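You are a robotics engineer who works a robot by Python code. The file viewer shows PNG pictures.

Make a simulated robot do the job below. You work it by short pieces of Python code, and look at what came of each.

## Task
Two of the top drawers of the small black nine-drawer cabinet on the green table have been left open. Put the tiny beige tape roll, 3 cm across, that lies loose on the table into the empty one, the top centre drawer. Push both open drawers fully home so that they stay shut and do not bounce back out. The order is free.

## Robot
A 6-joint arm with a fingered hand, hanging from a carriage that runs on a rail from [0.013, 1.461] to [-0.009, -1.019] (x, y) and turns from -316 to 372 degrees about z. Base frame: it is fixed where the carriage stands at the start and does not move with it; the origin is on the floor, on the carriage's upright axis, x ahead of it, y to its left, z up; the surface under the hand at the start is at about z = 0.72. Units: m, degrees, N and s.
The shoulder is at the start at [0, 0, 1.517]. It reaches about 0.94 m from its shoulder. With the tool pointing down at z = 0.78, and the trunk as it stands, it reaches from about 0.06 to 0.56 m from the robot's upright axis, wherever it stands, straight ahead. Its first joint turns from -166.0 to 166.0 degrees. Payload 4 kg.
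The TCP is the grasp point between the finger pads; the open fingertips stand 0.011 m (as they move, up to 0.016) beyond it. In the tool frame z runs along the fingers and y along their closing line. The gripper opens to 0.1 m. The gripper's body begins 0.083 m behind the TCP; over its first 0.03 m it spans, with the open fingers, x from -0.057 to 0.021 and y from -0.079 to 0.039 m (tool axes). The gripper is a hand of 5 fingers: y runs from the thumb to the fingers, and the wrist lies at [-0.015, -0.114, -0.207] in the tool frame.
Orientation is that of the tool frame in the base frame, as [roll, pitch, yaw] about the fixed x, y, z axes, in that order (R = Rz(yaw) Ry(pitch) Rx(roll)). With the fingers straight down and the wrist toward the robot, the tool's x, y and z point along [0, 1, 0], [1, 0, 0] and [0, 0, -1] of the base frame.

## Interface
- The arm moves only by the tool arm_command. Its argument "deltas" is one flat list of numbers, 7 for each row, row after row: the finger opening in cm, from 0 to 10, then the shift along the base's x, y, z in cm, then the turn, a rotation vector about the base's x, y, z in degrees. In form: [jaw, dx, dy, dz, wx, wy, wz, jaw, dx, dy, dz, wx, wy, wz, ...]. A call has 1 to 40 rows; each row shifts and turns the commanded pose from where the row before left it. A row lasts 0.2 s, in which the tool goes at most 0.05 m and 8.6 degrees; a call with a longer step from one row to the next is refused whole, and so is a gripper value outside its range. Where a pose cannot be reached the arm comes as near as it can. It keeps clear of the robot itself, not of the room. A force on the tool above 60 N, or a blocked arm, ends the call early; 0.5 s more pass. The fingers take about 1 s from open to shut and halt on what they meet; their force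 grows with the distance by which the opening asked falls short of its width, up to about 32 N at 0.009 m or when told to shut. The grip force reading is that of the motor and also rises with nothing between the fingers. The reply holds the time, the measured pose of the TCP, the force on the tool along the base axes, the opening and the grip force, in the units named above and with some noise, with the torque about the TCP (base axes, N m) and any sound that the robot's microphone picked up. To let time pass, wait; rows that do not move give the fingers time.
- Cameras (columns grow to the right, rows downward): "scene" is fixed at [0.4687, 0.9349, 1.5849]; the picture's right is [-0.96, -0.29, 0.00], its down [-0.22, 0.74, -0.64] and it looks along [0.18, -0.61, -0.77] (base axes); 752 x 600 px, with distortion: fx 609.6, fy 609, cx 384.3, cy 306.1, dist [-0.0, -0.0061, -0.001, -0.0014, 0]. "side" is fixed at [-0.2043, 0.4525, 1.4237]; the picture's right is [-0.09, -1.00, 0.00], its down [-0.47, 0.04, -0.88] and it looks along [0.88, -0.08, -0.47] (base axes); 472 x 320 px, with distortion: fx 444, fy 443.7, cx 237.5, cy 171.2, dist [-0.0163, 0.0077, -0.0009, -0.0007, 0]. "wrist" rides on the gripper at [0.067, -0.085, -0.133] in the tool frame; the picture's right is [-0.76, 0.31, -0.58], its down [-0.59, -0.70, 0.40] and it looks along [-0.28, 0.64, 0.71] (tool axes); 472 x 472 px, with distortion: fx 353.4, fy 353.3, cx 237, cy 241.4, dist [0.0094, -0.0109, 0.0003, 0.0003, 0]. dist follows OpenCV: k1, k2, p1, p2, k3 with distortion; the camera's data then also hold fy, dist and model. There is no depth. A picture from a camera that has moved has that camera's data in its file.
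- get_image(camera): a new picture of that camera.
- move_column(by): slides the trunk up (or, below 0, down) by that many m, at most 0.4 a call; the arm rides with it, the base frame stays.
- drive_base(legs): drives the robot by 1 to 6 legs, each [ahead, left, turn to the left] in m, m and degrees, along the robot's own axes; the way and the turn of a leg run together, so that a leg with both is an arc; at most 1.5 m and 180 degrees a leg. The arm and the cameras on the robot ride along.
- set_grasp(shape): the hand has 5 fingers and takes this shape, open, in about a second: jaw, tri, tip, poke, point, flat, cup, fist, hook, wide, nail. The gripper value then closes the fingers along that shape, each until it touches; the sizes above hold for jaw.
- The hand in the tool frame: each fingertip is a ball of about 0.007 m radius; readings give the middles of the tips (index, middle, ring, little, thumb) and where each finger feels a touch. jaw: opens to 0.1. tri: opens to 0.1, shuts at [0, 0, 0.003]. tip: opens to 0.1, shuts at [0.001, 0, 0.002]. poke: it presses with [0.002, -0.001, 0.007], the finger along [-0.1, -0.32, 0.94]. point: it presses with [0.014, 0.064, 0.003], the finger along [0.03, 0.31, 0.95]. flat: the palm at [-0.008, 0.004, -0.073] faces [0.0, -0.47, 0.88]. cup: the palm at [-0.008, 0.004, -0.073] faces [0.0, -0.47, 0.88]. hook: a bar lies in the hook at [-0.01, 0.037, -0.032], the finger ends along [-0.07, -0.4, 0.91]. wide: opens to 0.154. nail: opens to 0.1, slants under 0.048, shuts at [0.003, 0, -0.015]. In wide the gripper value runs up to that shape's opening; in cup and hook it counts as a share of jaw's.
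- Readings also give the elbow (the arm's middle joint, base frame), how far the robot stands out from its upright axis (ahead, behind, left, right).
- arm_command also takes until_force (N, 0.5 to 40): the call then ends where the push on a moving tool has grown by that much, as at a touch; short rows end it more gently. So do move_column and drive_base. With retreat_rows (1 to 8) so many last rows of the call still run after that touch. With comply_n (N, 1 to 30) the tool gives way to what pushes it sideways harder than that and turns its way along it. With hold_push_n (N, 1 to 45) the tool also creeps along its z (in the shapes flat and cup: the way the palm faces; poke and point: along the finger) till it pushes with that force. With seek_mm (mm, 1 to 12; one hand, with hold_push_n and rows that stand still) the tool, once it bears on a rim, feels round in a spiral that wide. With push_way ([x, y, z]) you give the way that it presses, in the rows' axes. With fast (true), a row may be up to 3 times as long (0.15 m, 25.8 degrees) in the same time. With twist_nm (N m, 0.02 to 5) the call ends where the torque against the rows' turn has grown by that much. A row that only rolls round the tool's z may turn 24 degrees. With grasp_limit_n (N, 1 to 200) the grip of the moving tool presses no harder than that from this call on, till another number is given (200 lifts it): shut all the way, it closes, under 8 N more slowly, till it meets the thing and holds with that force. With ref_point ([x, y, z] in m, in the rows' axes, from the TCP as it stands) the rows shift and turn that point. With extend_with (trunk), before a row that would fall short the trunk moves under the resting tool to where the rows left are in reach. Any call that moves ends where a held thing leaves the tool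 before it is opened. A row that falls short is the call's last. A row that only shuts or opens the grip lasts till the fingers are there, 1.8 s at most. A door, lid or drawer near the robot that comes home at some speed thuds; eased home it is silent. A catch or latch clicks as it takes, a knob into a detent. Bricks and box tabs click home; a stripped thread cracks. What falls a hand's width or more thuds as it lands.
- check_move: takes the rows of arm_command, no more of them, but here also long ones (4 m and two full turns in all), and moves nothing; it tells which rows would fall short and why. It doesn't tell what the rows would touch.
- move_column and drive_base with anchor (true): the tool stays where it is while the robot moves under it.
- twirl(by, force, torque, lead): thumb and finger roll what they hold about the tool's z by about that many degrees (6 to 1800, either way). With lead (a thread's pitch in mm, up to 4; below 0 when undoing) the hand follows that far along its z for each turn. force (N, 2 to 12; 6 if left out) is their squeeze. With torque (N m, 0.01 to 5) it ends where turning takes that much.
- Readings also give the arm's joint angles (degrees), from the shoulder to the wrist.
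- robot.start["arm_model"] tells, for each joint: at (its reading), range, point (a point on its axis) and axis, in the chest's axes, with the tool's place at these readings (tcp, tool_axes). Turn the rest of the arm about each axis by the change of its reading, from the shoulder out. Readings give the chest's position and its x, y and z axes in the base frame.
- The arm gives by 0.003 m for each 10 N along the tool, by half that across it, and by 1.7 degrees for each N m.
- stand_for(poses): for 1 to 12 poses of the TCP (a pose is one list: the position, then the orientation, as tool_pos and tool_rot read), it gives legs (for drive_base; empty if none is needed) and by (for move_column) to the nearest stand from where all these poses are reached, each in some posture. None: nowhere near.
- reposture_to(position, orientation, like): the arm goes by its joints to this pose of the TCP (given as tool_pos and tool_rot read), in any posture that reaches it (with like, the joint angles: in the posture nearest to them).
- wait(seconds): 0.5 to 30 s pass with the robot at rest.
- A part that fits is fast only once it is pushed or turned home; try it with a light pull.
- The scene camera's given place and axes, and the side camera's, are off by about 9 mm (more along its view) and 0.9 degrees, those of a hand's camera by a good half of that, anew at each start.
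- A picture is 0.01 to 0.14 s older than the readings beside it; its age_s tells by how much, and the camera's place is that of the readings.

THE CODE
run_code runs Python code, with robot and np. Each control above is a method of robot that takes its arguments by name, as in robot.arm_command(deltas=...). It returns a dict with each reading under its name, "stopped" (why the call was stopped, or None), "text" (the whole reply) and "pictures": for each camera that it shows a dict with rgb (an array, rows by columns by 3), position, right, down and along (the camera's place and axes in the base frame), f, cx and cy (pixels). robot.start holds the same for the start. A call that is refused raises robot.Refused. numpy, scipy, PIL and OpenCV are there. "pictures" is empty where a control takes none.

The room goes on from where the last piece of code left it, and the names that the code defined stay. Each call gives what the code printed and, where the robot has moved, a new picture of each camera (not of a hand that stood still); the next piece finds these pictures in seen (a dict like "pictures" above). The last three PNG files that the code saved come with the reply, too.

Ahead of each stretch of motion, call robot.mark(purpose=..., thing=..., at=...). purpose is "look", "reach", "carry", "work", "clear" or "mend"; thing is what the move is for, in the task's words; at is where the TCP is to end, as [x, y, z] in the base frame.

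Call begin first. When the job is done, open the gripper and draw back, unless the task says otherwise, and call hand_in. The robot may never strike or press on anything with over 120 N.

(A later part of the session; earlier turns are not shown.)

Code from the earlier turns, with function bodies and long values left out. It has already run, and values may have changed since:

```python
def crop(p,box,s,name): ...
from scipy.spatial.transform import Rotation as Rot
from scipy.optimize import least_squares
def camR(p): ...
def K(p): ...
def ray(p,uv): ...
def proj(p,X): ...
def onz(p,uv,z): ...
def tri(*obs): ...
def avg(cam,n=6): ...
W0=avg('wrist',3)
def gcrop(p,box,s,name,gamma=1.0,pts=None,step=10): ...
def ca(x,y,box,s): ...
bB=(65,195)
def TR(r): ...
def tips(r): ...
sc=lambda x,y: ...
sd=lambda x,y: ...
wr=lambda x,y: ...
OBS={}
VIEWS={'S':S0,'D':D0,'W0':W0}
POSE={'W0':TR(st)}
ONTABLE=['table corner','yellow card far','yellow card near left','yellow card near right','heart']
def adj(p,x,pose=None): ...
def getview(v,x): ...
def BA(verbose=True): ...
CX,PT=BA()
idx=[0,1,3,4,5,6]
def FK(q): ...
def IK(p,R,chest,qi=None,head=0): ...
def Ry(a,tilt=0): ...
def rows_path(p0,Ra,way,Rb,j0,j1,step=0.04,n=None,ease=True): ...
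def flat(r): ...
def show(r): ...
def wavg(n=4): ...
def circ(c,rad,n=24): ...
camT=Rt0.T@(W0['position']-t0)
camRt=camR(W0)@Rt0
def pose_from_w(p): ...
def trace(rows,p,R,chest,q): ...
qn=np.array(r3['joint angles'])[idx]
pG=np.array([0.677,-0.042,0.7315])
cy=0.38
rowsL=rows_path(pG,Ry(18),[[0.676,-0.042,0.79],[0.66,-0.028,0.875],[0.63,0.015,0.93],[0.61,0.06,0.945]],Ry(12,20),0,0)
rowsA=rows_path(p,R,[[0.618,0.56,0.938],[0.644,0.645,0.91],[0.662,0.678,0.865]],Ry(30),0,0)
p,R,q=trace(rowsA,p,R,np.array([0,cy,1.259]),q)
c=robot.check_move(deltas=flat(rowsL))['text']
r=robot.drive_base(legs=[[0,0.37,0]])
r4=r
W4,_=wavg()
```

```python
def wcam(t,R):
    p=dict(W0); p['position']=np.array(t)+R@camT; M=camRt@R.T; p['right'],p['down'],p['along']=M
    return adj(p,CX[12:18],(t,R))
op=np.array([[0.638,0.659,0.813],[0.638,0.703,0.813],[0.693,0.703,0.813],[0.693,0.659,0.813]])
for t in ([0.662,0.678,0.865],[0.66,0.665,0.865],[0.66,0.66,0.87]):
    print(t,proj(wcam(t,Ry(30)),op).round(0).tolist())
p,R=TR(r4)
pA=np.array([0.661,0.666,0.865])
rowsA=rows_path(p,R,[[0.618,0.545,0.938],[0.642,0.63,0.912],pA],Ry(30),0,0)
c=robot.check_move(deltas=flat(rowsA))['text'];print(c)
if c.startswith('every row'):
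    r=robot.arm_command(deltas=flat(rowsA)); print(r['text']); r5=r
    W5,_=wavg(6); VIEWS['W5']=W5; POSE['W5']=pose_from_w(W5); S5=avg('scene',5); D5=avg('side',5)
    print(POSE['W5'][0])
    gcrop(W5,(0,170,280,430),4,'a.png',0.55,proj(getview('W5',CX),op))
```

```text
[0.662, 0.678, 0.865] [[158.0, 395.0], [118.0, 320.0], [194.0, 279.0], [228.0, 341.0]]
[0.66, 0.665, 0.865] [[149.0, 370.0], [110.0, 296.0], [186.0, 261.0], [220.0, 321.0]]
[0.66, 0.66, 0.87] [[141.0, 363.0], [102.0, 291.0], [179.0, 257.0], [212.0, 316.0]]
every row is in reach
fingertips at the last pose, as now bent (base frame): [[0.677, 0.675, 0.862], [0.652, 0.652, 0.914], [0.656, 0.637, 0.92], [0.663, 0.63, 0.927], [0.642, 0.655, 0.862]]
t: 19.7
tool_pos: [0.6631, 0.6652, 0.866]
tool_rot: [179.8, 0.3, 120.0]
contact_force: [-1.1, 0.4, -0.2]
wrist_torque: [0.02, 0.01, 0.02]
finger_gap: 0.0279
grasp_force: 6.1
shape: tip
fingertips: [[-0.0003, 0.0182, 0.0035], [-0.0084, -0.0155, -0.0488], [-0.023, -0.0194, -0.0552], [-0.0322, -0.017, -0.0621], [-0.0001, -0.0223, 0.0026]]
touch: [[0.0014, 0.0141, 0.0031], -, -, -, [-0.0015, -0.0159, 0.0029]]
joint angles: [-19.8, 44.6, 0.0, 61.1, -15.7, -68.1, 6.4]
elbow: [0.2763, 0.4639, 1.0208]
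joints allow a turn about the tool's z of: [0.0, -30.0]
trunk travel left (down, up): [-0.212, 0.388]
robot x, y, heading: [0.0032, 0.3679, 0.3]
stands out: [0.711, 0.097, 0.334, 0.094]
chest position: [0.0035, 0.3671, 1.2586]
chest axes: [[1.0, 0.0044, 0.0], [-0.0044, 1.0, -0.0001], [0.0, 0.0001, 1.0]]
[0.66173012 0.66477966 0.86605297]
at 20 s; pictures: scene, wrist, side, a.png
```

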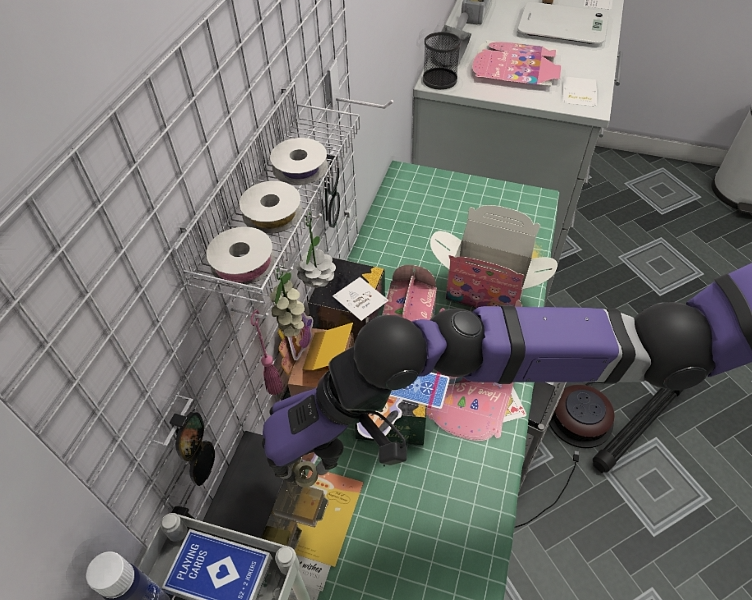

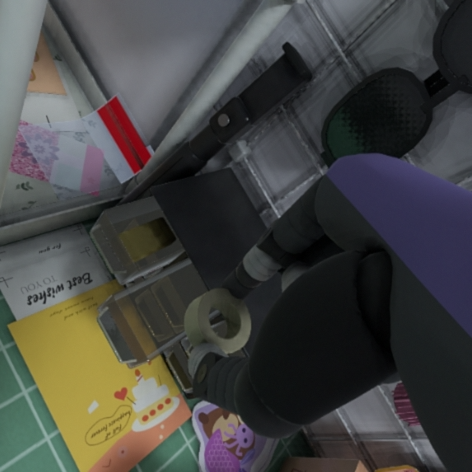

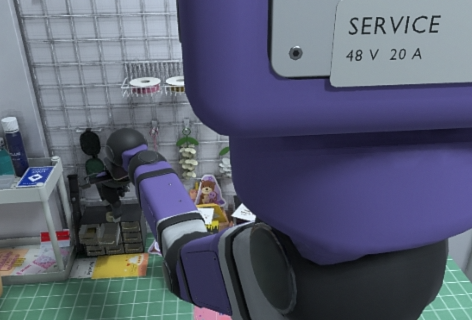

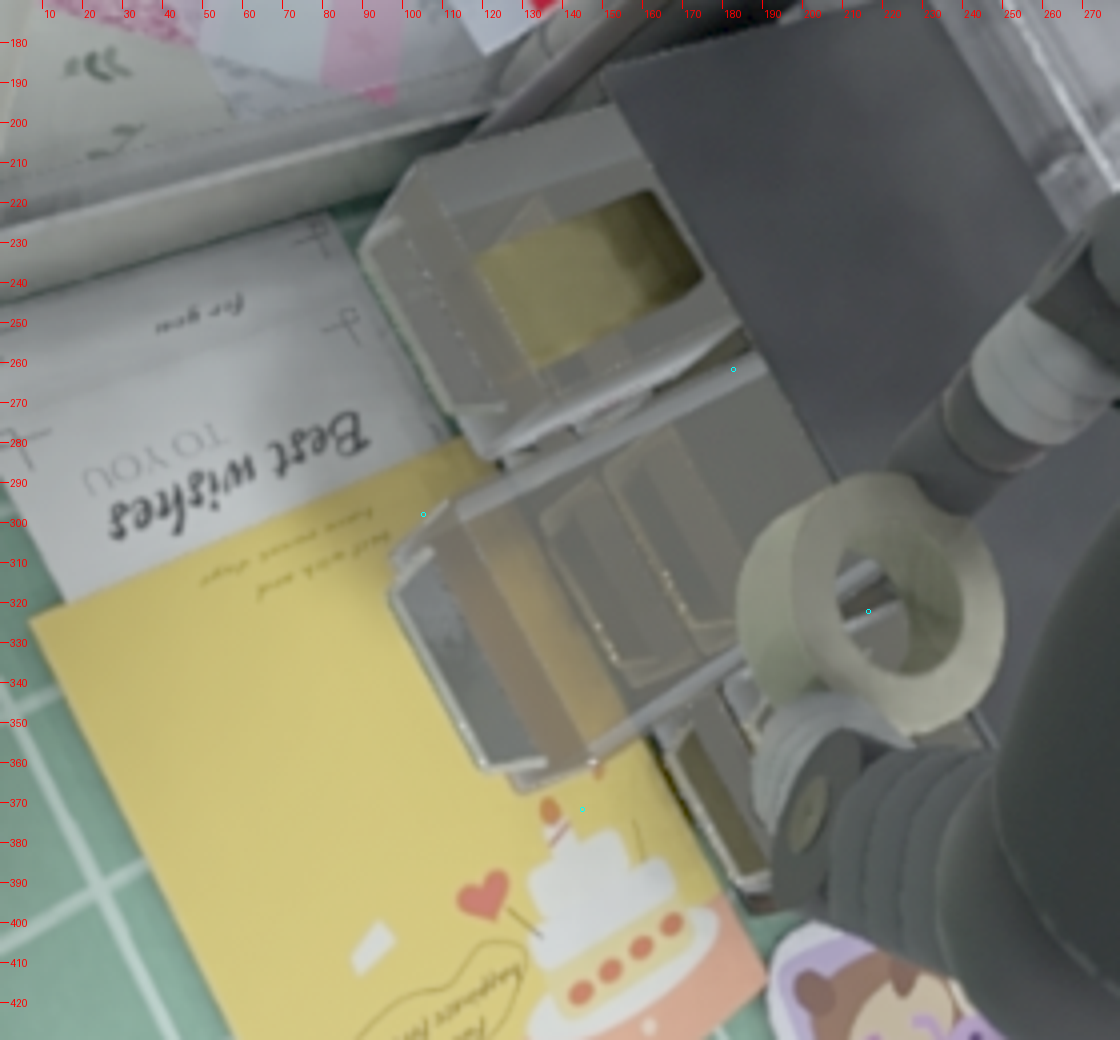

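```python
gcrop(W5,(85,245,265,385),6,'a.png',0.55)
gcrop(S5,(255,430,345,550),9,'b.png',0.55)
gcrop(D5,(70,175,160,265),10,'c.png',0.55)
```

```text
at 20 s; pictures: a.png, b.png, c.png
```

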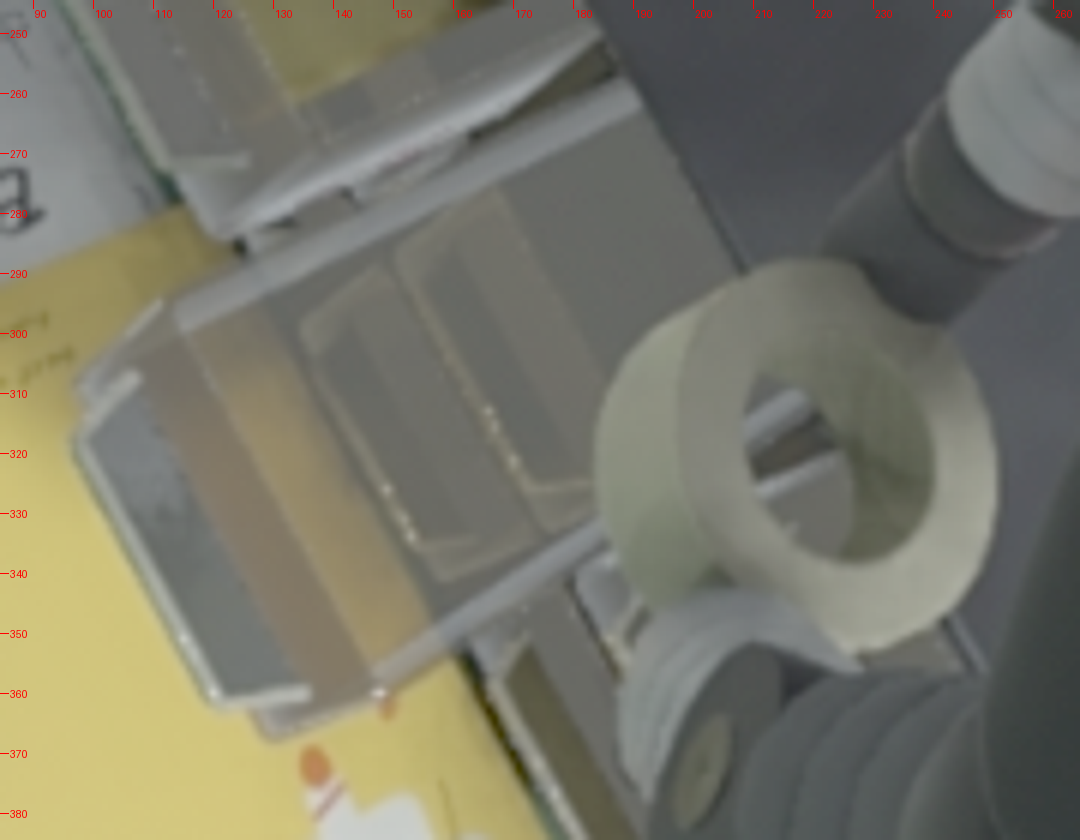

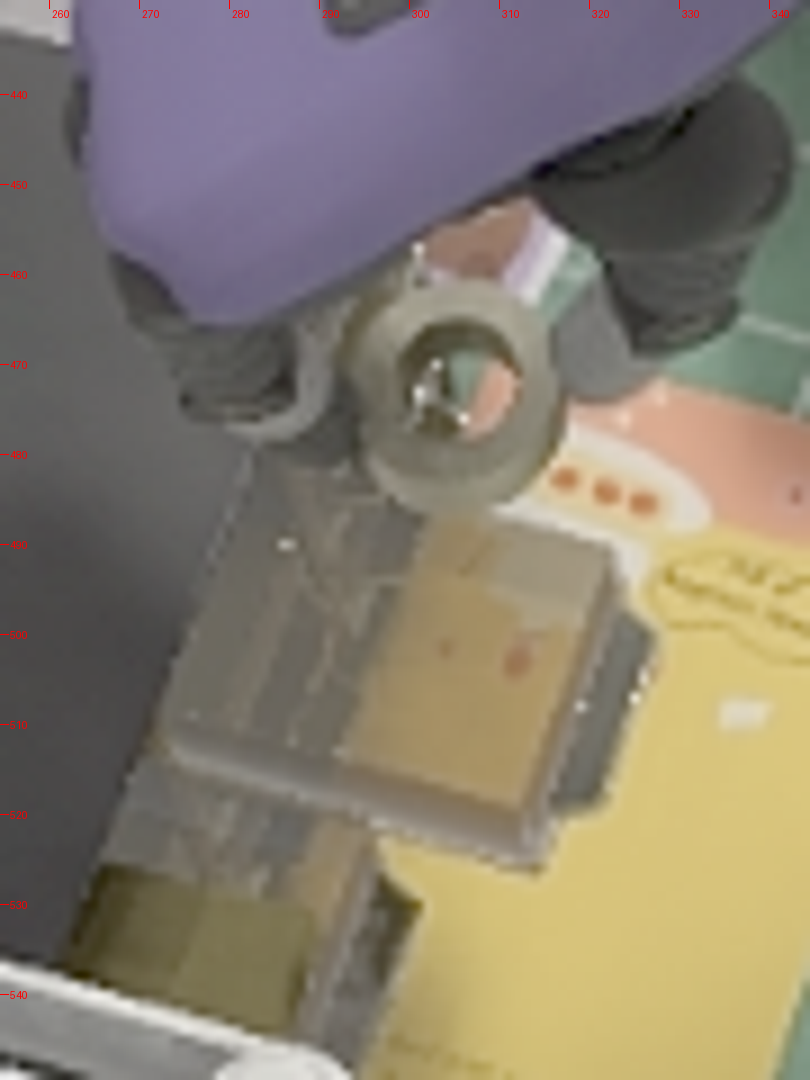

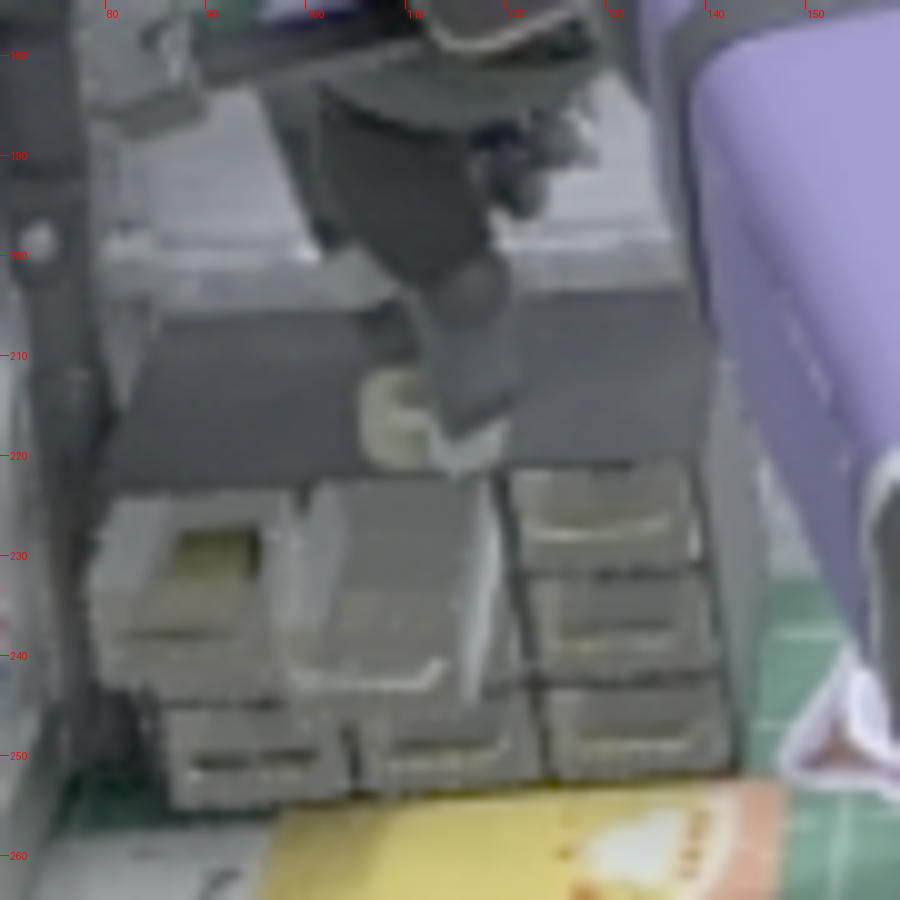

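```python
w4=lambda x,y: ca(x,y,(0,170),4); w6=lambda x,y: ca(x,y,(85,245),6); s9=lambda x,y: ca(x,y,(255,430),9); d10=lambda x,y: ca(x,y,(70,175),10)
OBS['yellow card near left'].append(('W5',w4(29,621)))
OBS['heart'].append(('W5',w4(373,947)))
OBS['yellow card far'].append(('W5',w4(769,975)))
OBS['redheart']=[('S',s9(517,662)),('W5',w4(484,897))]; ONTABLE.append('redheart')
OBS['dot']=[('S',s9(645,503)),('W5',w4(581,993))]; ONTABLE.append('dot')
OBS['cab front left top']=[('D',ca(143,293,bB,10)),('W5',w4(601,71))]
OBS['rimFL']=[('S',s9(541,873)),('W5',w6(163,300))]
OBS['rimFR']=[('S',s9(611,546)),('W5',w6(380,695))]
OBS['hR']=[('S',s9(657,637)),('W5',w6(213,697)),('D',d10(428,682))]
OBS['hL']=[('S',s9(604,803)),('W5',w6(76,440)),('D',d10(305,685))]
OBS['held']=[('S',s9(459,380)),('W5',w6(838,452))]
CX2,PT2=BA()
```

```text
[1.6 6.3 6.3] [ 0.62 -0.25 -0.53]
[-6.   1.1  1.5] [0.44 0.15 0.17]
[-2.7  2.2 -0.3] [-0.36 -0.06 -0.12]
table 0.7222 rms 1.9910321633805481
tape top [ 0.6755 -0.0415  0.7335] [('S', [0.0, 0.3]), ('D', [0.2, -0.3])]
table corner [ 0.7728 -0.1447  0.7221] [('S', [0.1, -0.1]), ('D', [-0.1, -0.0])]
cab back right top [0.7756 0.6128 0.8184] [('S', [0.0, 0.1]), ('D', [0.1, -0.1])]
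cab front right top [0.6963 0.6124 0.8192] [('S', [0.0, 0.2]), ('D', [0.2, -0.2])]
yellow card far [0.6924 0.601  0.7224] [('S', [-0.7, -0.1]), ('D', [-0.0, 0.1]), ('W5', [-0.5, 0.4])]
yellow card near left [0.6096 0.7266 0.7222] [('S', [0.2, 0.2]), ('D', [-0.1, -0.1]), ('W5', [0.3, 0.1])]
yellow card near right [0.609  0.6008 0.7221] [('S', [0.1, 0.1]), ('D', [0.1, -0.2])]
heart [0.6323 0.6505 0.7223] [('S', [-0.1, -0.0]), ('D', [0.3, 0.2]), ('W5', [-0.1, -0.1])]
c1a [0.7334 0.3572 0.8335] [('S', [0.0, -0.2]), ('D', [-0.5, 0.2]), ('W0', [0.3, 0.2])]
c1b [0.7023 0.3063 0.8355] [('S', [0.0, -0.4]), ('D', [0.3, 1.6]), ('W0', [-0.4, -1.4])]
c1c [0.6436 0.3413 0.8335] [('S', [-0.0, -0.1]), ('D', [-0.1, 0.1]), ('W0', [0.0, 0.0])]
c1d [0.6733 0.3926 0.8333] [('S', [-0.2, 0.1]), ('D', [0.0, -0.9]), ('W0', [-0.5, 0.9])]
c2a [0.6472 0.4334 0.8737] [('S', [-0.1, -0.2]), ('D', [0.1, 0.2]), ('W0', [-0.3, -0.1])]
c2b [0.5856 0.4427 0.8732] [('S', [0.0, -0.2]), ('D', [-0.9, 0.1]), ('W0', [0.2, 0.3])]
c2c [0.5935 0.4969 0.8729] [('S', [0.0, 0.2]), ('D', [0.2, -0.2])]
c2d [0.6563 0.4868 0.8731] [('S', [0.2, 0.3]), ('D', [0.2, 0.1]), ('W0', [0.5, -0.6])]
slot1 [0.6046 0.1778 0.8246] [('S', [-0.0, 0.1]), ('D', [-0.0, -0.0]), ('W0', [0.1, 0.1])]
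slot2 [0.5764 0.1808 0.8076] [('S', [0.0, 0.0]), ('D', [0.1, -0.1]), ('W0', [-0.1, -0.0])]
hooktip [0.6804 0.1899 1.0944] [('S', [0.0, -0.0]), ('W0', [-0.0, -0.0])]
spool [0.7324 0.409  1.1502] [('S', [-0.0, -0.0]), ('D', [-0.0, 0.0])]
basket corner [0.687  0.3172 1.1514] [('S', [0.0, 0.0]), ('D', [0.0, -0.1])]
flap far [0.5548 0.1178 0.8592] [('S', [-0.0, -0.1]), ('D', [-0.1, 0.1])]
post front [0.6195 0.7914 0.9751] [('S', [0.0, 0.1]), ('D', [0.1, -0.1])]
post back [0.7431 0.7933 0.975 ] [('S', [-0.0, -0.1]), ('D', [-0.2, 0.1])]
redheart [0.6529 0.6469 0.7219] [('S', [12.3, -0.2]), ('W5', [0.4, -1.2])]
dot [0.6592 0.6216 0.7222] [('S', [-0.2, 0.1]), ('W5', [-0.0, 0.3])]
cab front left top [0.6937 0.7553 0.8202] [('D', [-0.1, -0.0]), ('W5', [0.0, 0.1])]
rimFL [0.6425 0.7051 0.8075] [('S', [-3.6, -3.9]), ('W5', [-2.6, 0.0])]
rimFR [0.641  0.6634 0.8148] [('S', [0.3, 0.5]), ('W5', [0.5, 0.1])]
hR [0.6324 0.6705 0.8038] [('S', [0.2, 0.3]), ('W5', [0.6, 0.2]), ('D', [-0.5, 0.1])]
hL [0.6312 0.6964 0.8065] [('S', [0.0, 0.1]), ('W5', [0.1, 0.1]), ('D', [-0.0, -0.1])]
held [0.659  0.6641 0.8655] [('S', [-0.0, -0.2]), ('W5', [-0.2, -0.1])]
S [-0.1  0.2]
D [0.  0.4]
D [ 0.3 -0.1]
D [ 0.2 -0.1]
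W0 [0.1 0.2]
W0 [-0.3 -0.6]
W0 [ 1.  -0.2]
at 20 s; pictures: none, as the robot has not moved
```

```python
del OBS['redheart']; ONTABLE.remove('redheart')
OBS['botFL']=[('S',s9(541,873)),('W5',w6(76,388))]
OBS['botFR']=[('D',d10(470,708)),('W5',w6(272,740))]
del OBS['rimFL']
CX2,PT2=BA(False); print(CX2.round(4))
for n in ['cab front left top','cab front right top','botFL','botFR','rimFR','hL','hR','held','post front']: print(n,PT2[n].round(4))
S=getview('S',CX2);D=getview('D',CX2);w=getview('W5',CX2)
zr=0.8150
for n,uv in dict(FL=(163,300),FR=(380,695),BL=(622,80),BLin=(640,110),BRhole=(805,392),edge1=(660,135),edge2=(745,272)).items(): print(n,onz(w,w6(*uv),zr).round(4),onz(w,w6(*uv),0.819).round(4))
for n,uv in dict(leftFL=(412,165),leftHL=(360,250),leftHR=(452,408),leftbotFR=(482,462)).items(): print(n,onz(w,w4(*uv),zr).round(4),onz(w,w4(*uv),0.805).round(4),onz(w,w4(*uv),0.789).round(4))
# tape pose from edge points in the wrist picture + scene
top_o=[(790,259),(850,263),(960,360),(990,430),(997,490),(980,560),(940,618),(880,650),(680,400),(685,470),(705,530),(697,330),(735,283)]
top_i=[(745,430),(762,500),(805,550),(860,563),(910,540),(935,470),(915,400),(765,375)]
bot_o=[(595,440),(605,385),(640,335),(600,510),(622,570)]
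sc_i=[(399,380),(459,320),(520,380),(459,440)]
def tapef(x,ret=False):
    c=x[:3]; Rr=Rot.from_rotvec([x[3],x[4],0]).as_matrix(); t=np.linspace(0,2*np.pi,720)
    C=lambda rad,dz: c+np.c_[rad*np.cos(t),rad*np.sin(t),0*t+dz]@Rr.T
    res=[]
    for cam,f,L,rad,dz in [(w,w6,top_o,.015,0),(w,w6,top_i,x[5],0),(w,w6,bot_o,.015,-x[6]),(S,s9,sc_i,x[5],0)]:
        Q=proj(cam,C(rad,dz)); m=Q.mean(0)
        for a in L:
            u=np.array(f(*a)); d=np.linalg.norm(Q-u,axis=1); j=d.argmin(); tg=Q[(j+1)%719]-Q[j-1]; tg/=np.linalg.norm(tg); res.append(tg[0]*(u-Q[j])[1]-tg[1]*(u-Q[j])[0])
    return np.array(res)
s=least_squares(tapef,np.r_[PT2['held'],0,0,.0088,.012],x_scale=[.001]*3+[.05]*2+[.001]*2,diff_step=None)
print(s.x.round(4),np.degrees(s.x[3:5]),s.fun.round(1))
print('tcp',POSE['W5'][0], tips(r5)[[0,4]])
```

```text
[ 2.000e-04  6.500e-03  6.500e-03  1.110e-02 -5.600e-03 -8.600e-03
 -6.600e-03  1.000e-03  1.400e-03  7.600e-03  2.400e-03  3.400e-03
 -2.800e-03  2.500e-03 -5.000e-04 -5.600e-03 -3.000e-04 -1.600e-03
  7.219e-01]
cab front left top [0.6944 0.7557 0.8194]
cab front right top [0.6964 0.6126 0.8189]
botFL [0.6407 0.7029 0.7876]
botFR [0.6407 0.6635 0.7894]
rimFR [0.6412 0.6635 0.8143]
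hL [0.6314 0.6966 0.8061]
hR [0.6326 0.6706 0.8034]
held [0.6591 0.6642 0.8655]
post front [0.6192 0.7917 0.9749]
FL [0.6405 0.7035 0.815 ] [0.6388 0.703  0.819 ]
FR [0.6407 0.6637 0.815 ] [0.639 0.664 0.819]
BL [0.6966 0.7041 0.815 ] [0.6936 0.7036 0.819 ]
BLin [0.6967 0.7003 0.815 ] [0.6937 0.6999 0.819 ]
BRhole [0.6972 0.6653 0.815 ] [0.6942 0.6656 0.819 ]
edge1 [0.6973 0.6969 0.815 ] [0.6943 0.6965 0.819 ]
edge2 [0.6982 0.6796 0.815 ] [0.6952 0.6796 0.819 ]
leftFL [0.6596 0.7505 0.815 ] [0.6651 0.7544 0.805 ] [0.6738 0.7605 0.789 ]
leftHL [0.6464 0.7405 0.815 ] [0.6512 0.7438 0.805 ] [0.6588 0.7491 0.789 ]
leftHR [0.6471 0.7149 0.815 ] [0.6519 0.7168 0.805 ] [0.6596 0.7199 0.789 ]
leftbotFR [0.6472 0.7064 0.815 ] [0.652  0.7078 0.805 ] [0.6597 0.7101 0.789 ]
[0.6585 0.6644 0.8675 0.0395 0.0315 0.0089 0.0117] [2.26464345 1.80617968] [-0.1 -0.  -0.1  0.4  0.6 -0.  -0.2  0.3 -0.2 -0.4 -0.4  0.2  0.1  0.5
  0.5  0.4 -0.3  0.1  0.2 -0.5 -0.7  0.   0.6  0.1 -0.2 -0.3 -0.3 -0.6
 -0.3  0.9]
tcp [0.66173012 0.66477966 0.86605297] [[0.67903114 0.67403067 0.86256517]
 [0.64385262 0.65395586 0.86332273]]
at 20 s; pictures: none, as the robot has not moved
```

```python
robot.mark(purpose='carry',thing='tiny beige tape roll',at=[0.670,0.685,0.824])
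p=np.zeros(3)
rowsB=rows_path(p,Ry(30),[[0.006,0.015,-0.014],[0.0083,0.0194,-0.035]],Ry(30),0,0,n=5)
r=robot.arm_command(deltas=flat(rowsB)); show(r); r6=r
W6,_=wavg(6); VIEWS['W6']=W6; POSE['W6']=pose_from_w(W6); S6=avg('scene',5); D6=avg('side',5)
print(POSE['W6'][0])
op=np.array([[0.6405,0.6637,0.8148],[0.6405,0.7036,0.8148],[0.695,0.7040,0.8148],[0.695,0.6640,0.8148]])
w=getview('W6',CX2)
gcrop(W6,(110,235,290,405),6,'a.png',0.55,proj(w,op))
gcrop(S6,(255,440,345,550),9,'b.png',0.55,proj(S,op))
gcrop(D6,(70,185,160,265),10,'c.png',0.55,proj(D,op))
```

```text
{'stopped': None, 't': 21.1, 'tool_pos': [0.6704, 0.6853, 0.8294], 'tool_rot': [180.0, 0.2, 120.1], 'contact_force': [0.2, 0.1, 0.8], 'finger_gap': 0.0279, 'grasp_force': 5.6, 'joint angles': [-22.0, 46.7, 0.0, 50.6, -9.0, -60.0, 1.4], 'chest position': [0.0035, 0.3671, 1.2586], 'robot x, y, heading': [0.0032, 0.3679, 0.3]}
[[-0.0003, 0.0182, 0.0035], [-0.0084, -0.0155, -0.0488], [-0.023, -0.0194, -0.0552], [-0.0322, -0.017, -0.0621], [-0.0001, -0.0223, 0.0026]]
[0.670091   0.68393979 0.82808701]
at 21 s; pictures: scene, wrist, side, a.png, b.png, c.png
```

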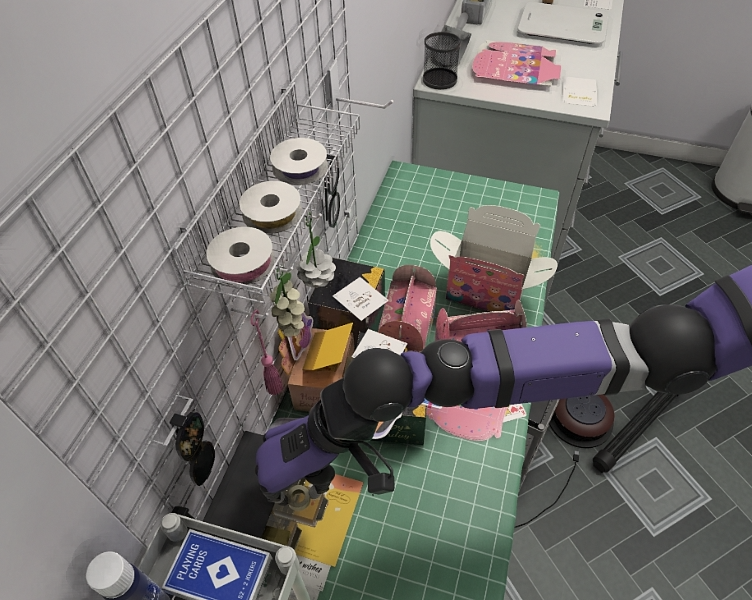

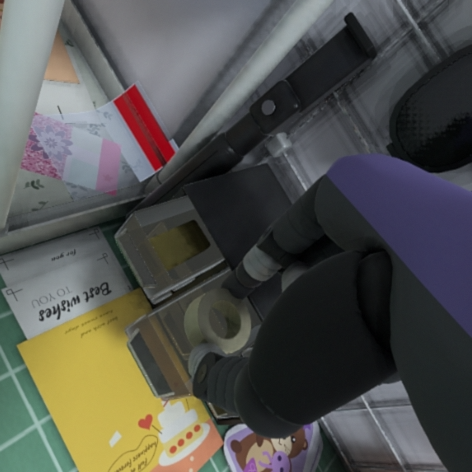

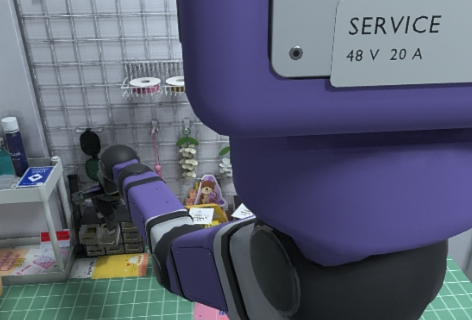

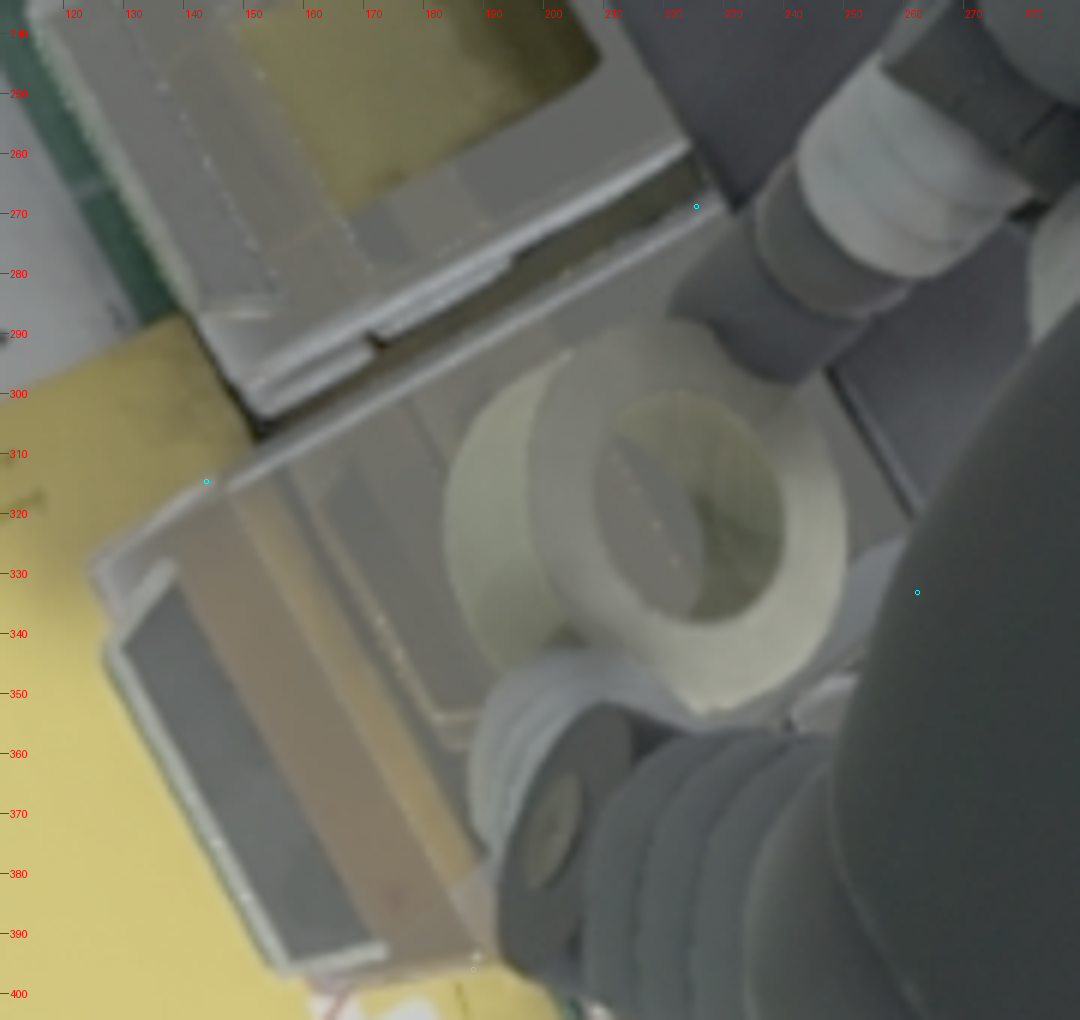

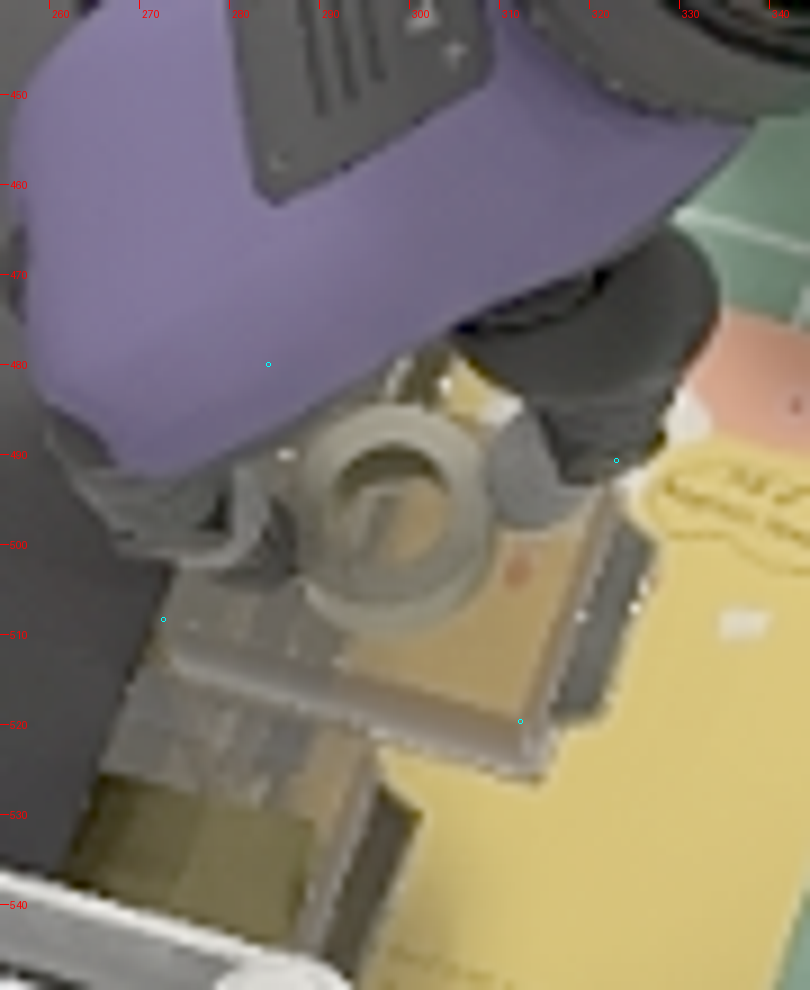

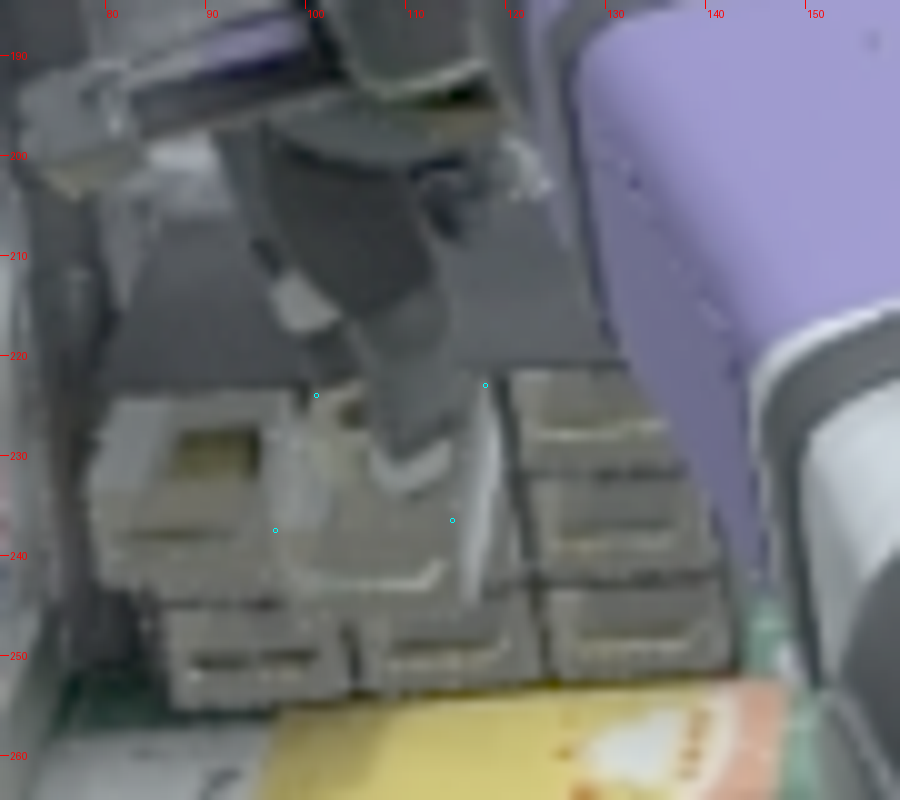

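```python
w6b=lambda x,y: ca(x,y,(110,235),6); s9b=lambda x,y: ca(x,y,(255,440),9)
print('tape',tri((S,s9b(392,500)),(w,w6b(688,503))))
t5,R5=POSE['W5'];t6,R6=POSE['W6']
print('tape by rigid',t6+R6@R5.T@(s.x[:3]-t5))
for n,uv in dict(FL=(208,482),FR=(480,962),BL=(712,195),edge=(830,370)).items(): print(n,onz(w,w6b(*uv),.8148).round(4),onz(w,w6b(*uv),.819).round(4))
print('rimFR',tri((getview('W5',CX2),w6(380,695)),(w,w6b(479,958)),(S,s9(611,546))))
print('hR',tri((getview('W5',CX2),w6(213,697)),(w,w6b(283,965)),(S,s9(657,637))))
print('hL',tri((getview('W5',CX2),w6(76,440)),(w,w6b(107,650)),(S,s9(604,803))))
print(tips(r6)[[0,4]])
```

```text
tape (array([0.66567548, 0.68394967, 0.83078529]), [0.0002, 0.0002])
tape by rigid [0.6668515  0.6835173  0.82949782]
FL [0.6406 0.7035 0.8148] [0.6385 0.7034 0.819 ]
FR [0.6412 0.6638 0.8148] [0.6391 0.6648 0.819 ]
BL [0.6974 0.7042 0.8148] [0.6937 0.7041 0.819 ]
edge [0.6993 0.6849 0.8148] [0.6955 0.6853 0.819 ]
rimFR (array([0.64127629, 0.66367148, 0.81466215]), [0.0004, 0.0004, 0.0004])
hR (array([0.63248732, 0.67068283, 0.80453454]), [0.0005, 0.0005, 0.0001])
hL (array([0.63134177, 0.6966273 , 0.80672422]), [0.0001, 0.0002, 0.0001])
[[0.68630234 0.69415738 0.82590107]
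 [0.65116183 0.67402194 0.82680036]]
at 21 s; pictures: none, as the robot has not moved
```

```python
robot.mark(purpose='carry',thing='tiny beige tape roll',at=[0.671,0.685,0.824])
r=robot.arm_command(deltas=[0,0.04,0,-0.3,0,0,0, 0,0.02,0,-0.25,0,0,0],until_force=2); show(r)
if r['stopped'] is None:
    robot.mark(purpose='clear',thing='tiny beige tape roll',at=[0.671,0.685,0.824])
    r=robot.arm_command(deltas=[3.6,0,0,0,0,0,0]); print(r['text'])
r7=r
W7,_=wavg(4); S7=avg('scene',4); D7=avg('side',4)
gcrop(W7,(110,235,290,405),6,'a.png',0.55)
gcrop(S7,(255,440,345,550),9,'b.png',0.55)
gcrop(D7,(70,185,160,265),10,'c.png',0.55)
```

```text
{'stopped': None, 't': 21.9, 'tool_pos': [0.6698, 0.6847, 0.8247], 'tool_rot': [179.8, 0.3, 120.0], 'contact_force': [1.1, -0.4, 0.5], 'finger_gap': 0.028, 'grasp_force': 6.1, 'joint angles': [-22.0, 46.9, 0.0, 49.3, -8.7, -59.0, 1.1], 'chest position': [0.0034, 0.3672, 1.2586], 'robot x, y, heading': [0.0032, 0.3679, 0.3]}
[[-0.0003, 0.0182, 0.0035], [-0.0084, -0.0155, -0.0488], [-0.023, -0.0194, -0.0552], [-0.0322, -0.017, -0.0621], [0.0003, -0.0224, 0.003]]
t: 23.3
tool_pos: [0.6696, 0.6845, 0.8248]
tool_rot: [179.8, 0.3, 120.0]
contact_force: [0.0, -0.1, 0.9]
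mean force: [-0.27, -0.01, 0.07]
wrist_torque: [0.02, -0.01, -0.02]
finger_gap: 0.0367
grasp_force: 0.0
shape: tip
fingertips: [[0.0001, 0.0215, 0.003], [-0.0084, -0.0155, -0.0488], [-0.023, -0.0194, -0.0552], [-0.0324, -0.0174, -0.0619], [0.001, -0.0261, 0.0034]]
touch: [[-0.0043, 0.0272, 0.0052], -, -, -, -]
joint angles: [-22.0, 46.9, 0.0, 49.4, -8.7, -59.0, 1.1]
elbow: [0.2772, 0.4794, 1.0323]
joints allow a turn about the tool's z of: [40.0, -20.0]
trunk travel left (down, up): [-0.212, 0.388]
robot x, y, heading: [0.0032, 0.3679, 0.3]
stands out: [0.72, 0.098, 0.353, 0.094]
chest position: [0.0034, 0.3671, 1.2586]
chest axes: [[1.0, 0.0044, -0.0001], [-0.0044, 1.0, 0.0], [0.0001, 0.0, 1.0]]
at 23 s; pictures: scene, wrist, side, a.png, b.png, c.png
```

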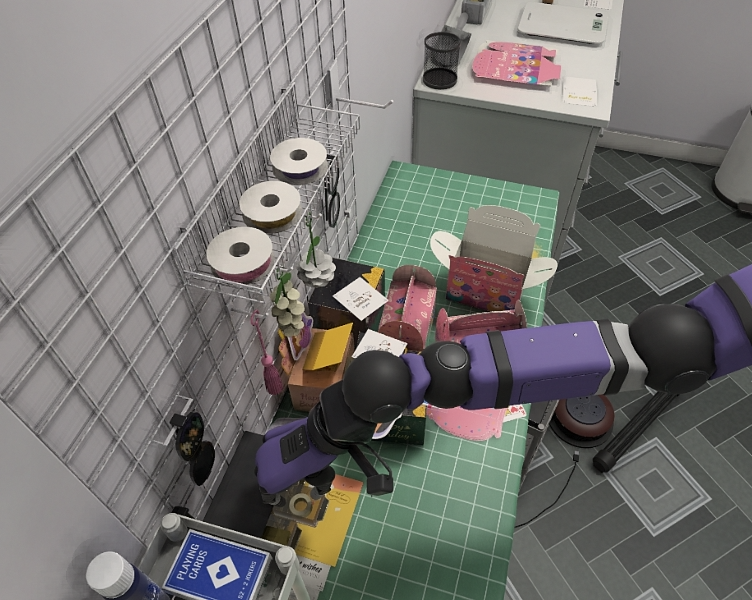

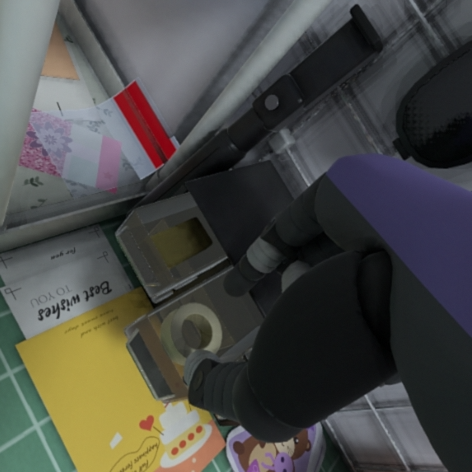

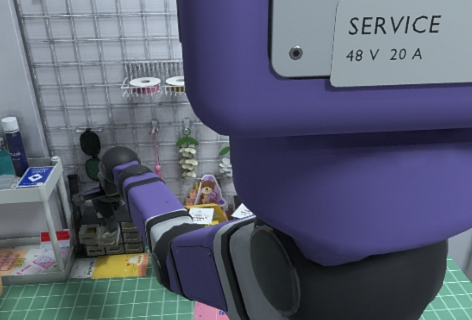

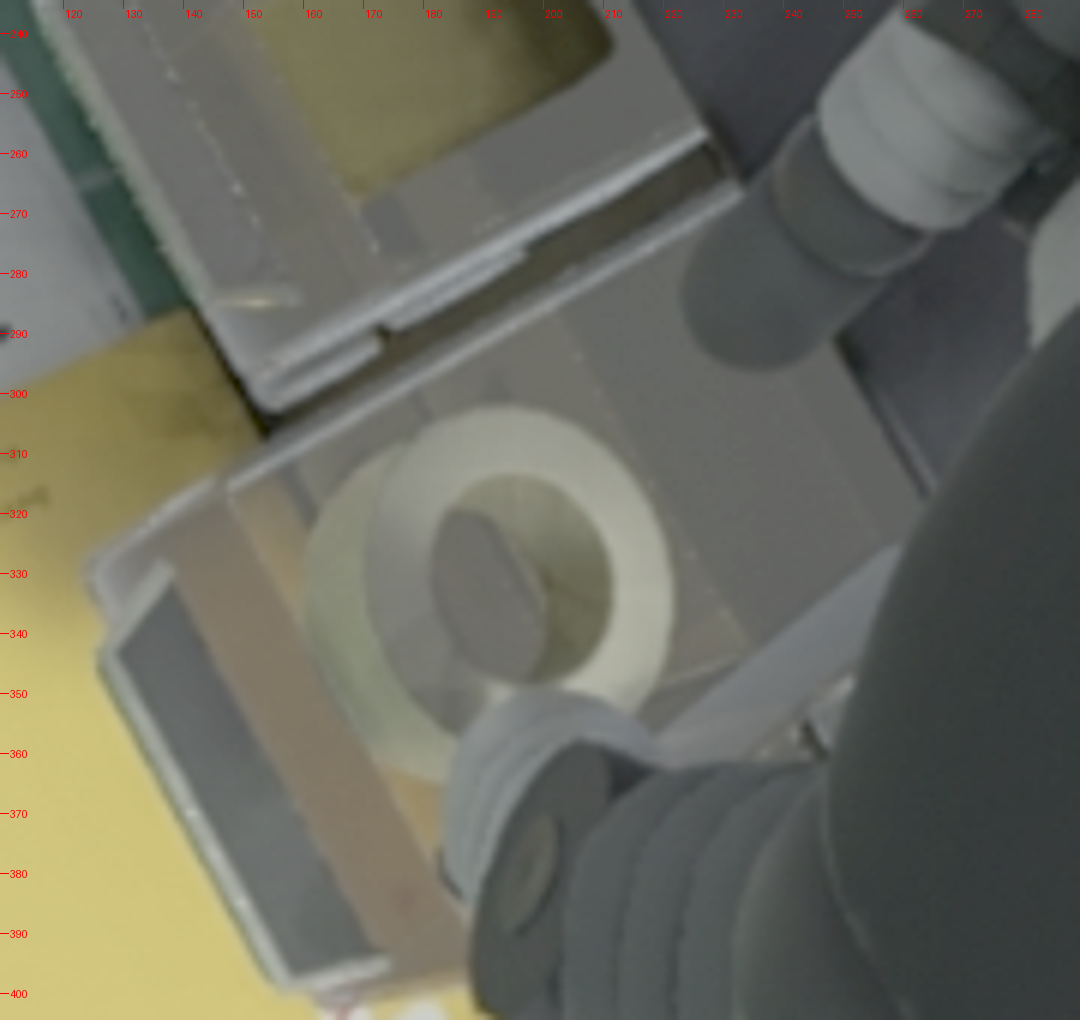

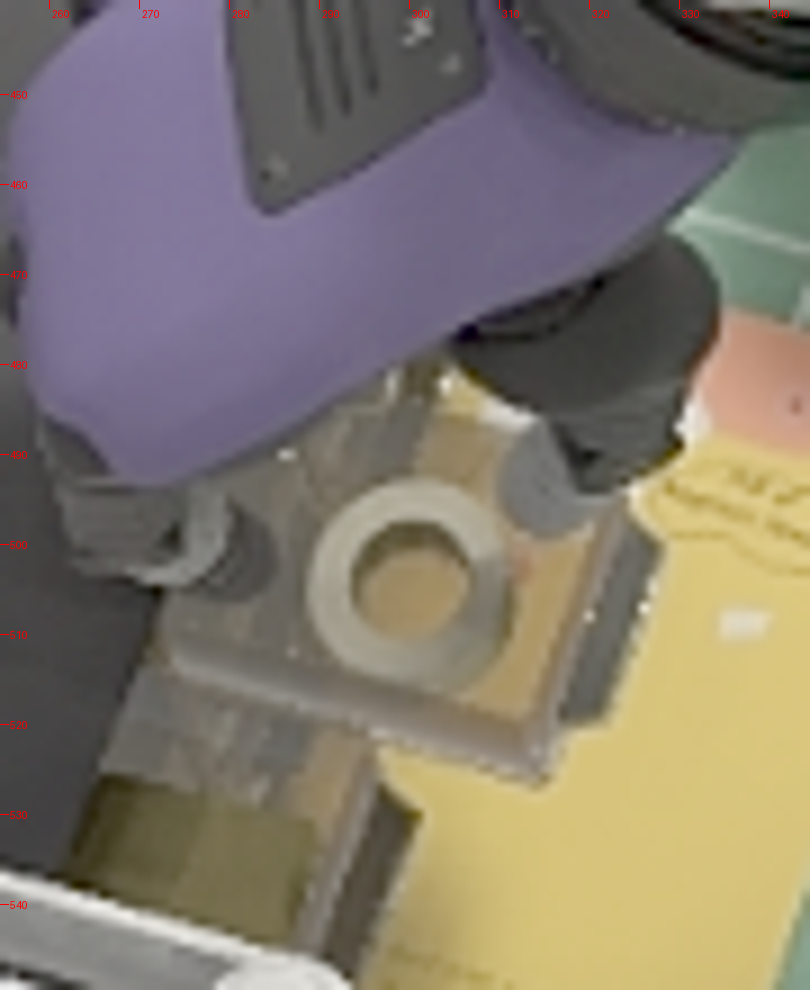

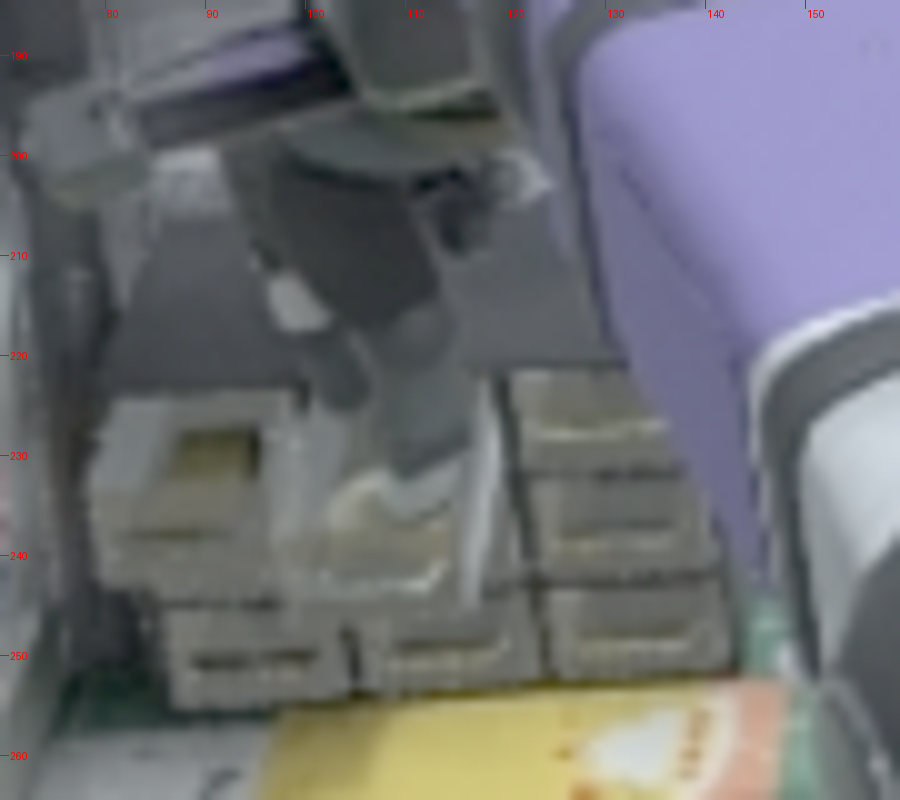

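```python
print('shut handle',[onz(S,ca(x,y,(260,440),10),0.805).round(4) for x,y in [(415,177),(395,245),(375,287),(350,358)]])
print('open handle',[onz(S,s9(x,y),0.805).round(4) for x,y in [(657,637),(637,697),(604,803)]])
print('dog',tri((S,sc(445,876)),(D,ca(616,620,(0,90),4))))
print('blue',tri((S,sc(728,752)),(D,ca(748,714,(0,90),4))))
w7=adj(W7,CX2[12:18],pose_from_w(W7))
print('tape',tri((S,s9b(410,577)),(w7,w6b(522,580))))
def idx_off(j): return np.array([0.0006,np.interp(j,[3.6,5.5,10],[0.025,0.0345,0.0547]),np.interp(j,[3.6,5.5,10],[0.0033,0.0023,-0.0006])])
p,R=TR(r7); print(p+R@idx_off(3.6))
def rows_tip(p,R,j,way):
    rows=[]
    for tip,Rn,jn in way:
        pn=np.array(tip)-Rn@idx_off(jn)
        rows.append([jn,*((pn-p)*100),*np.degrees(Rot.from_matrix(Rn@R.T).as_rotvec())]); p,R=pn,Rn
    return np.array(rows)
way=[([0.6895,0.6970,0.831],Ry(30),3.6),([0.685,0.696,0.843],Ry(28),4.2),([0.670,0.693,0.848],Ry(24),5.5),([0.648,0.689,0.846],Ry(19),7.2),
([0.627,0.686,0.839],Ry(14),8.8),([0.613,0.6845,0.827],Ry(11),10),([0.609,0.684,0.813],Ry(10),10),([0.611,0.684,0.8035],Ry(10),10)]
rowsC=rows_tip(np.array([0.6697,0.6846,0.8248]),Ry(30),3.6,way); print(rowsC.round(2))
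_=trace(rowsC,p,R,np.array([0.0034,0.367,1.2586]),np.array(r7['joint angles'])[idx])
print(robot.check_move(deltas=flat(rowsC))['text'])
```

```text
shut handle [array([0.6882, 0.6235, 0.805 ]), array([0.6872, 0.6336, 0.805 ]), array([0.6876, 0.6401, 0.805 ]), array([0.6871, 0.6505, 0.805 ])]
open handle [array([0.6325, 0.671 , 0.805 ]), array([0.6323, 0.6802, 0.805 ]), array([0.6316, 0.6962, 0.805 ])]
dog (array([0.60262734, 0.57324855, 0.81356437]), [0.0007, 0.0007])
blue (array([0.51829174, 0.49822607, 0.81180488]), [0.0002, 0.0002])
tape (array([0.6666247 , 0.68394633, 0.8008733 ]), [0.0001, 0.0001])
[0.69096889 0.69751072 0.82158419]
[[ 3.6  -0.16 -0.06  0.95  0.    0.    0.  ]
 [ 4.2  -0.76 -0.17  1.17  0.    0.   -2.  ]
 [ 5.5  -2.18 -0.39  0.43  0.    0.   -4.  ]
 [ 7.2  -3.04 -0.37 -0.31  0.    0.   -5.  ]
 [ 8.8  -2.91 -0.12 -0.8   0.    0.   -5.  ]
 [10.   -1.99 -0.   -1.28  0.    0.   -3.  ]
 [10.   -0.42  0.04 -1.4   0.    0.   -1.  ]
 [10.    0.2   0.   -0.95  0.    0.    0.  ]]
[0.668 0.684 0.834] [-22.  46.  52.  -9. -61.   2.] 0.0 elbow [0.28 0.48 1.03] j4 [0.51 0.57 1.03]
[0.66  0.682 0.846] [-23.  44.  58.  -7. -65.   2.] 0.0 elbow [0.27 0.48 1.02] j4 [0.5  0.58 1.04]
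[0.639 0.678 0.85 ] [-26.  40.  67.   3. -70.  -2.] 0.0 elbow [0.24 0.48 1.  ] j4 [0.47 0.59 1.03]
[0.608 0.675 0.847] [-30.  36.  74.  23. -72. -13.] 0.0 elbow [0.22 0.49 0.98] j4 [0.43 0.62 1.03]
[0.579 0.673 0.839] [-35.  33.  78.  44. -71. -25.] 0.0 elbow [0.2  0.5  0.97] j4 [0.4  0.65 1.03]
[0.559 0.673 0.826] [-38.  32.  79.  52. -69. -28.] 0.0 elbow [0.18 0.51 0.96] j4 [0.38 0.66 1.02]
[0.555 0.674 0.812] [-38.  30.  79.  50. -68. -25.] 0.0 elbow [0.18 0.5  0.96] j4 [0.37 0.66 1.  ]
[0.557 0.674 0.803] [-38.  30.  78.  47. -67. -22.] 0.0 elbow [0.17 0.5  0.95] j4 [0.37 0.65 0.99]
every row is in reach
fingertips at the last pose, as now bent (base frame): [[0.578, 0.678, 0.799], [0.544, 0.664, 0.851], [0.543, 0.649, 0.858], [0.547, 0.639, 0.865], [0.532, 0.671, 0.799]]
at 23 s; pictures: scene, wrist, side
```

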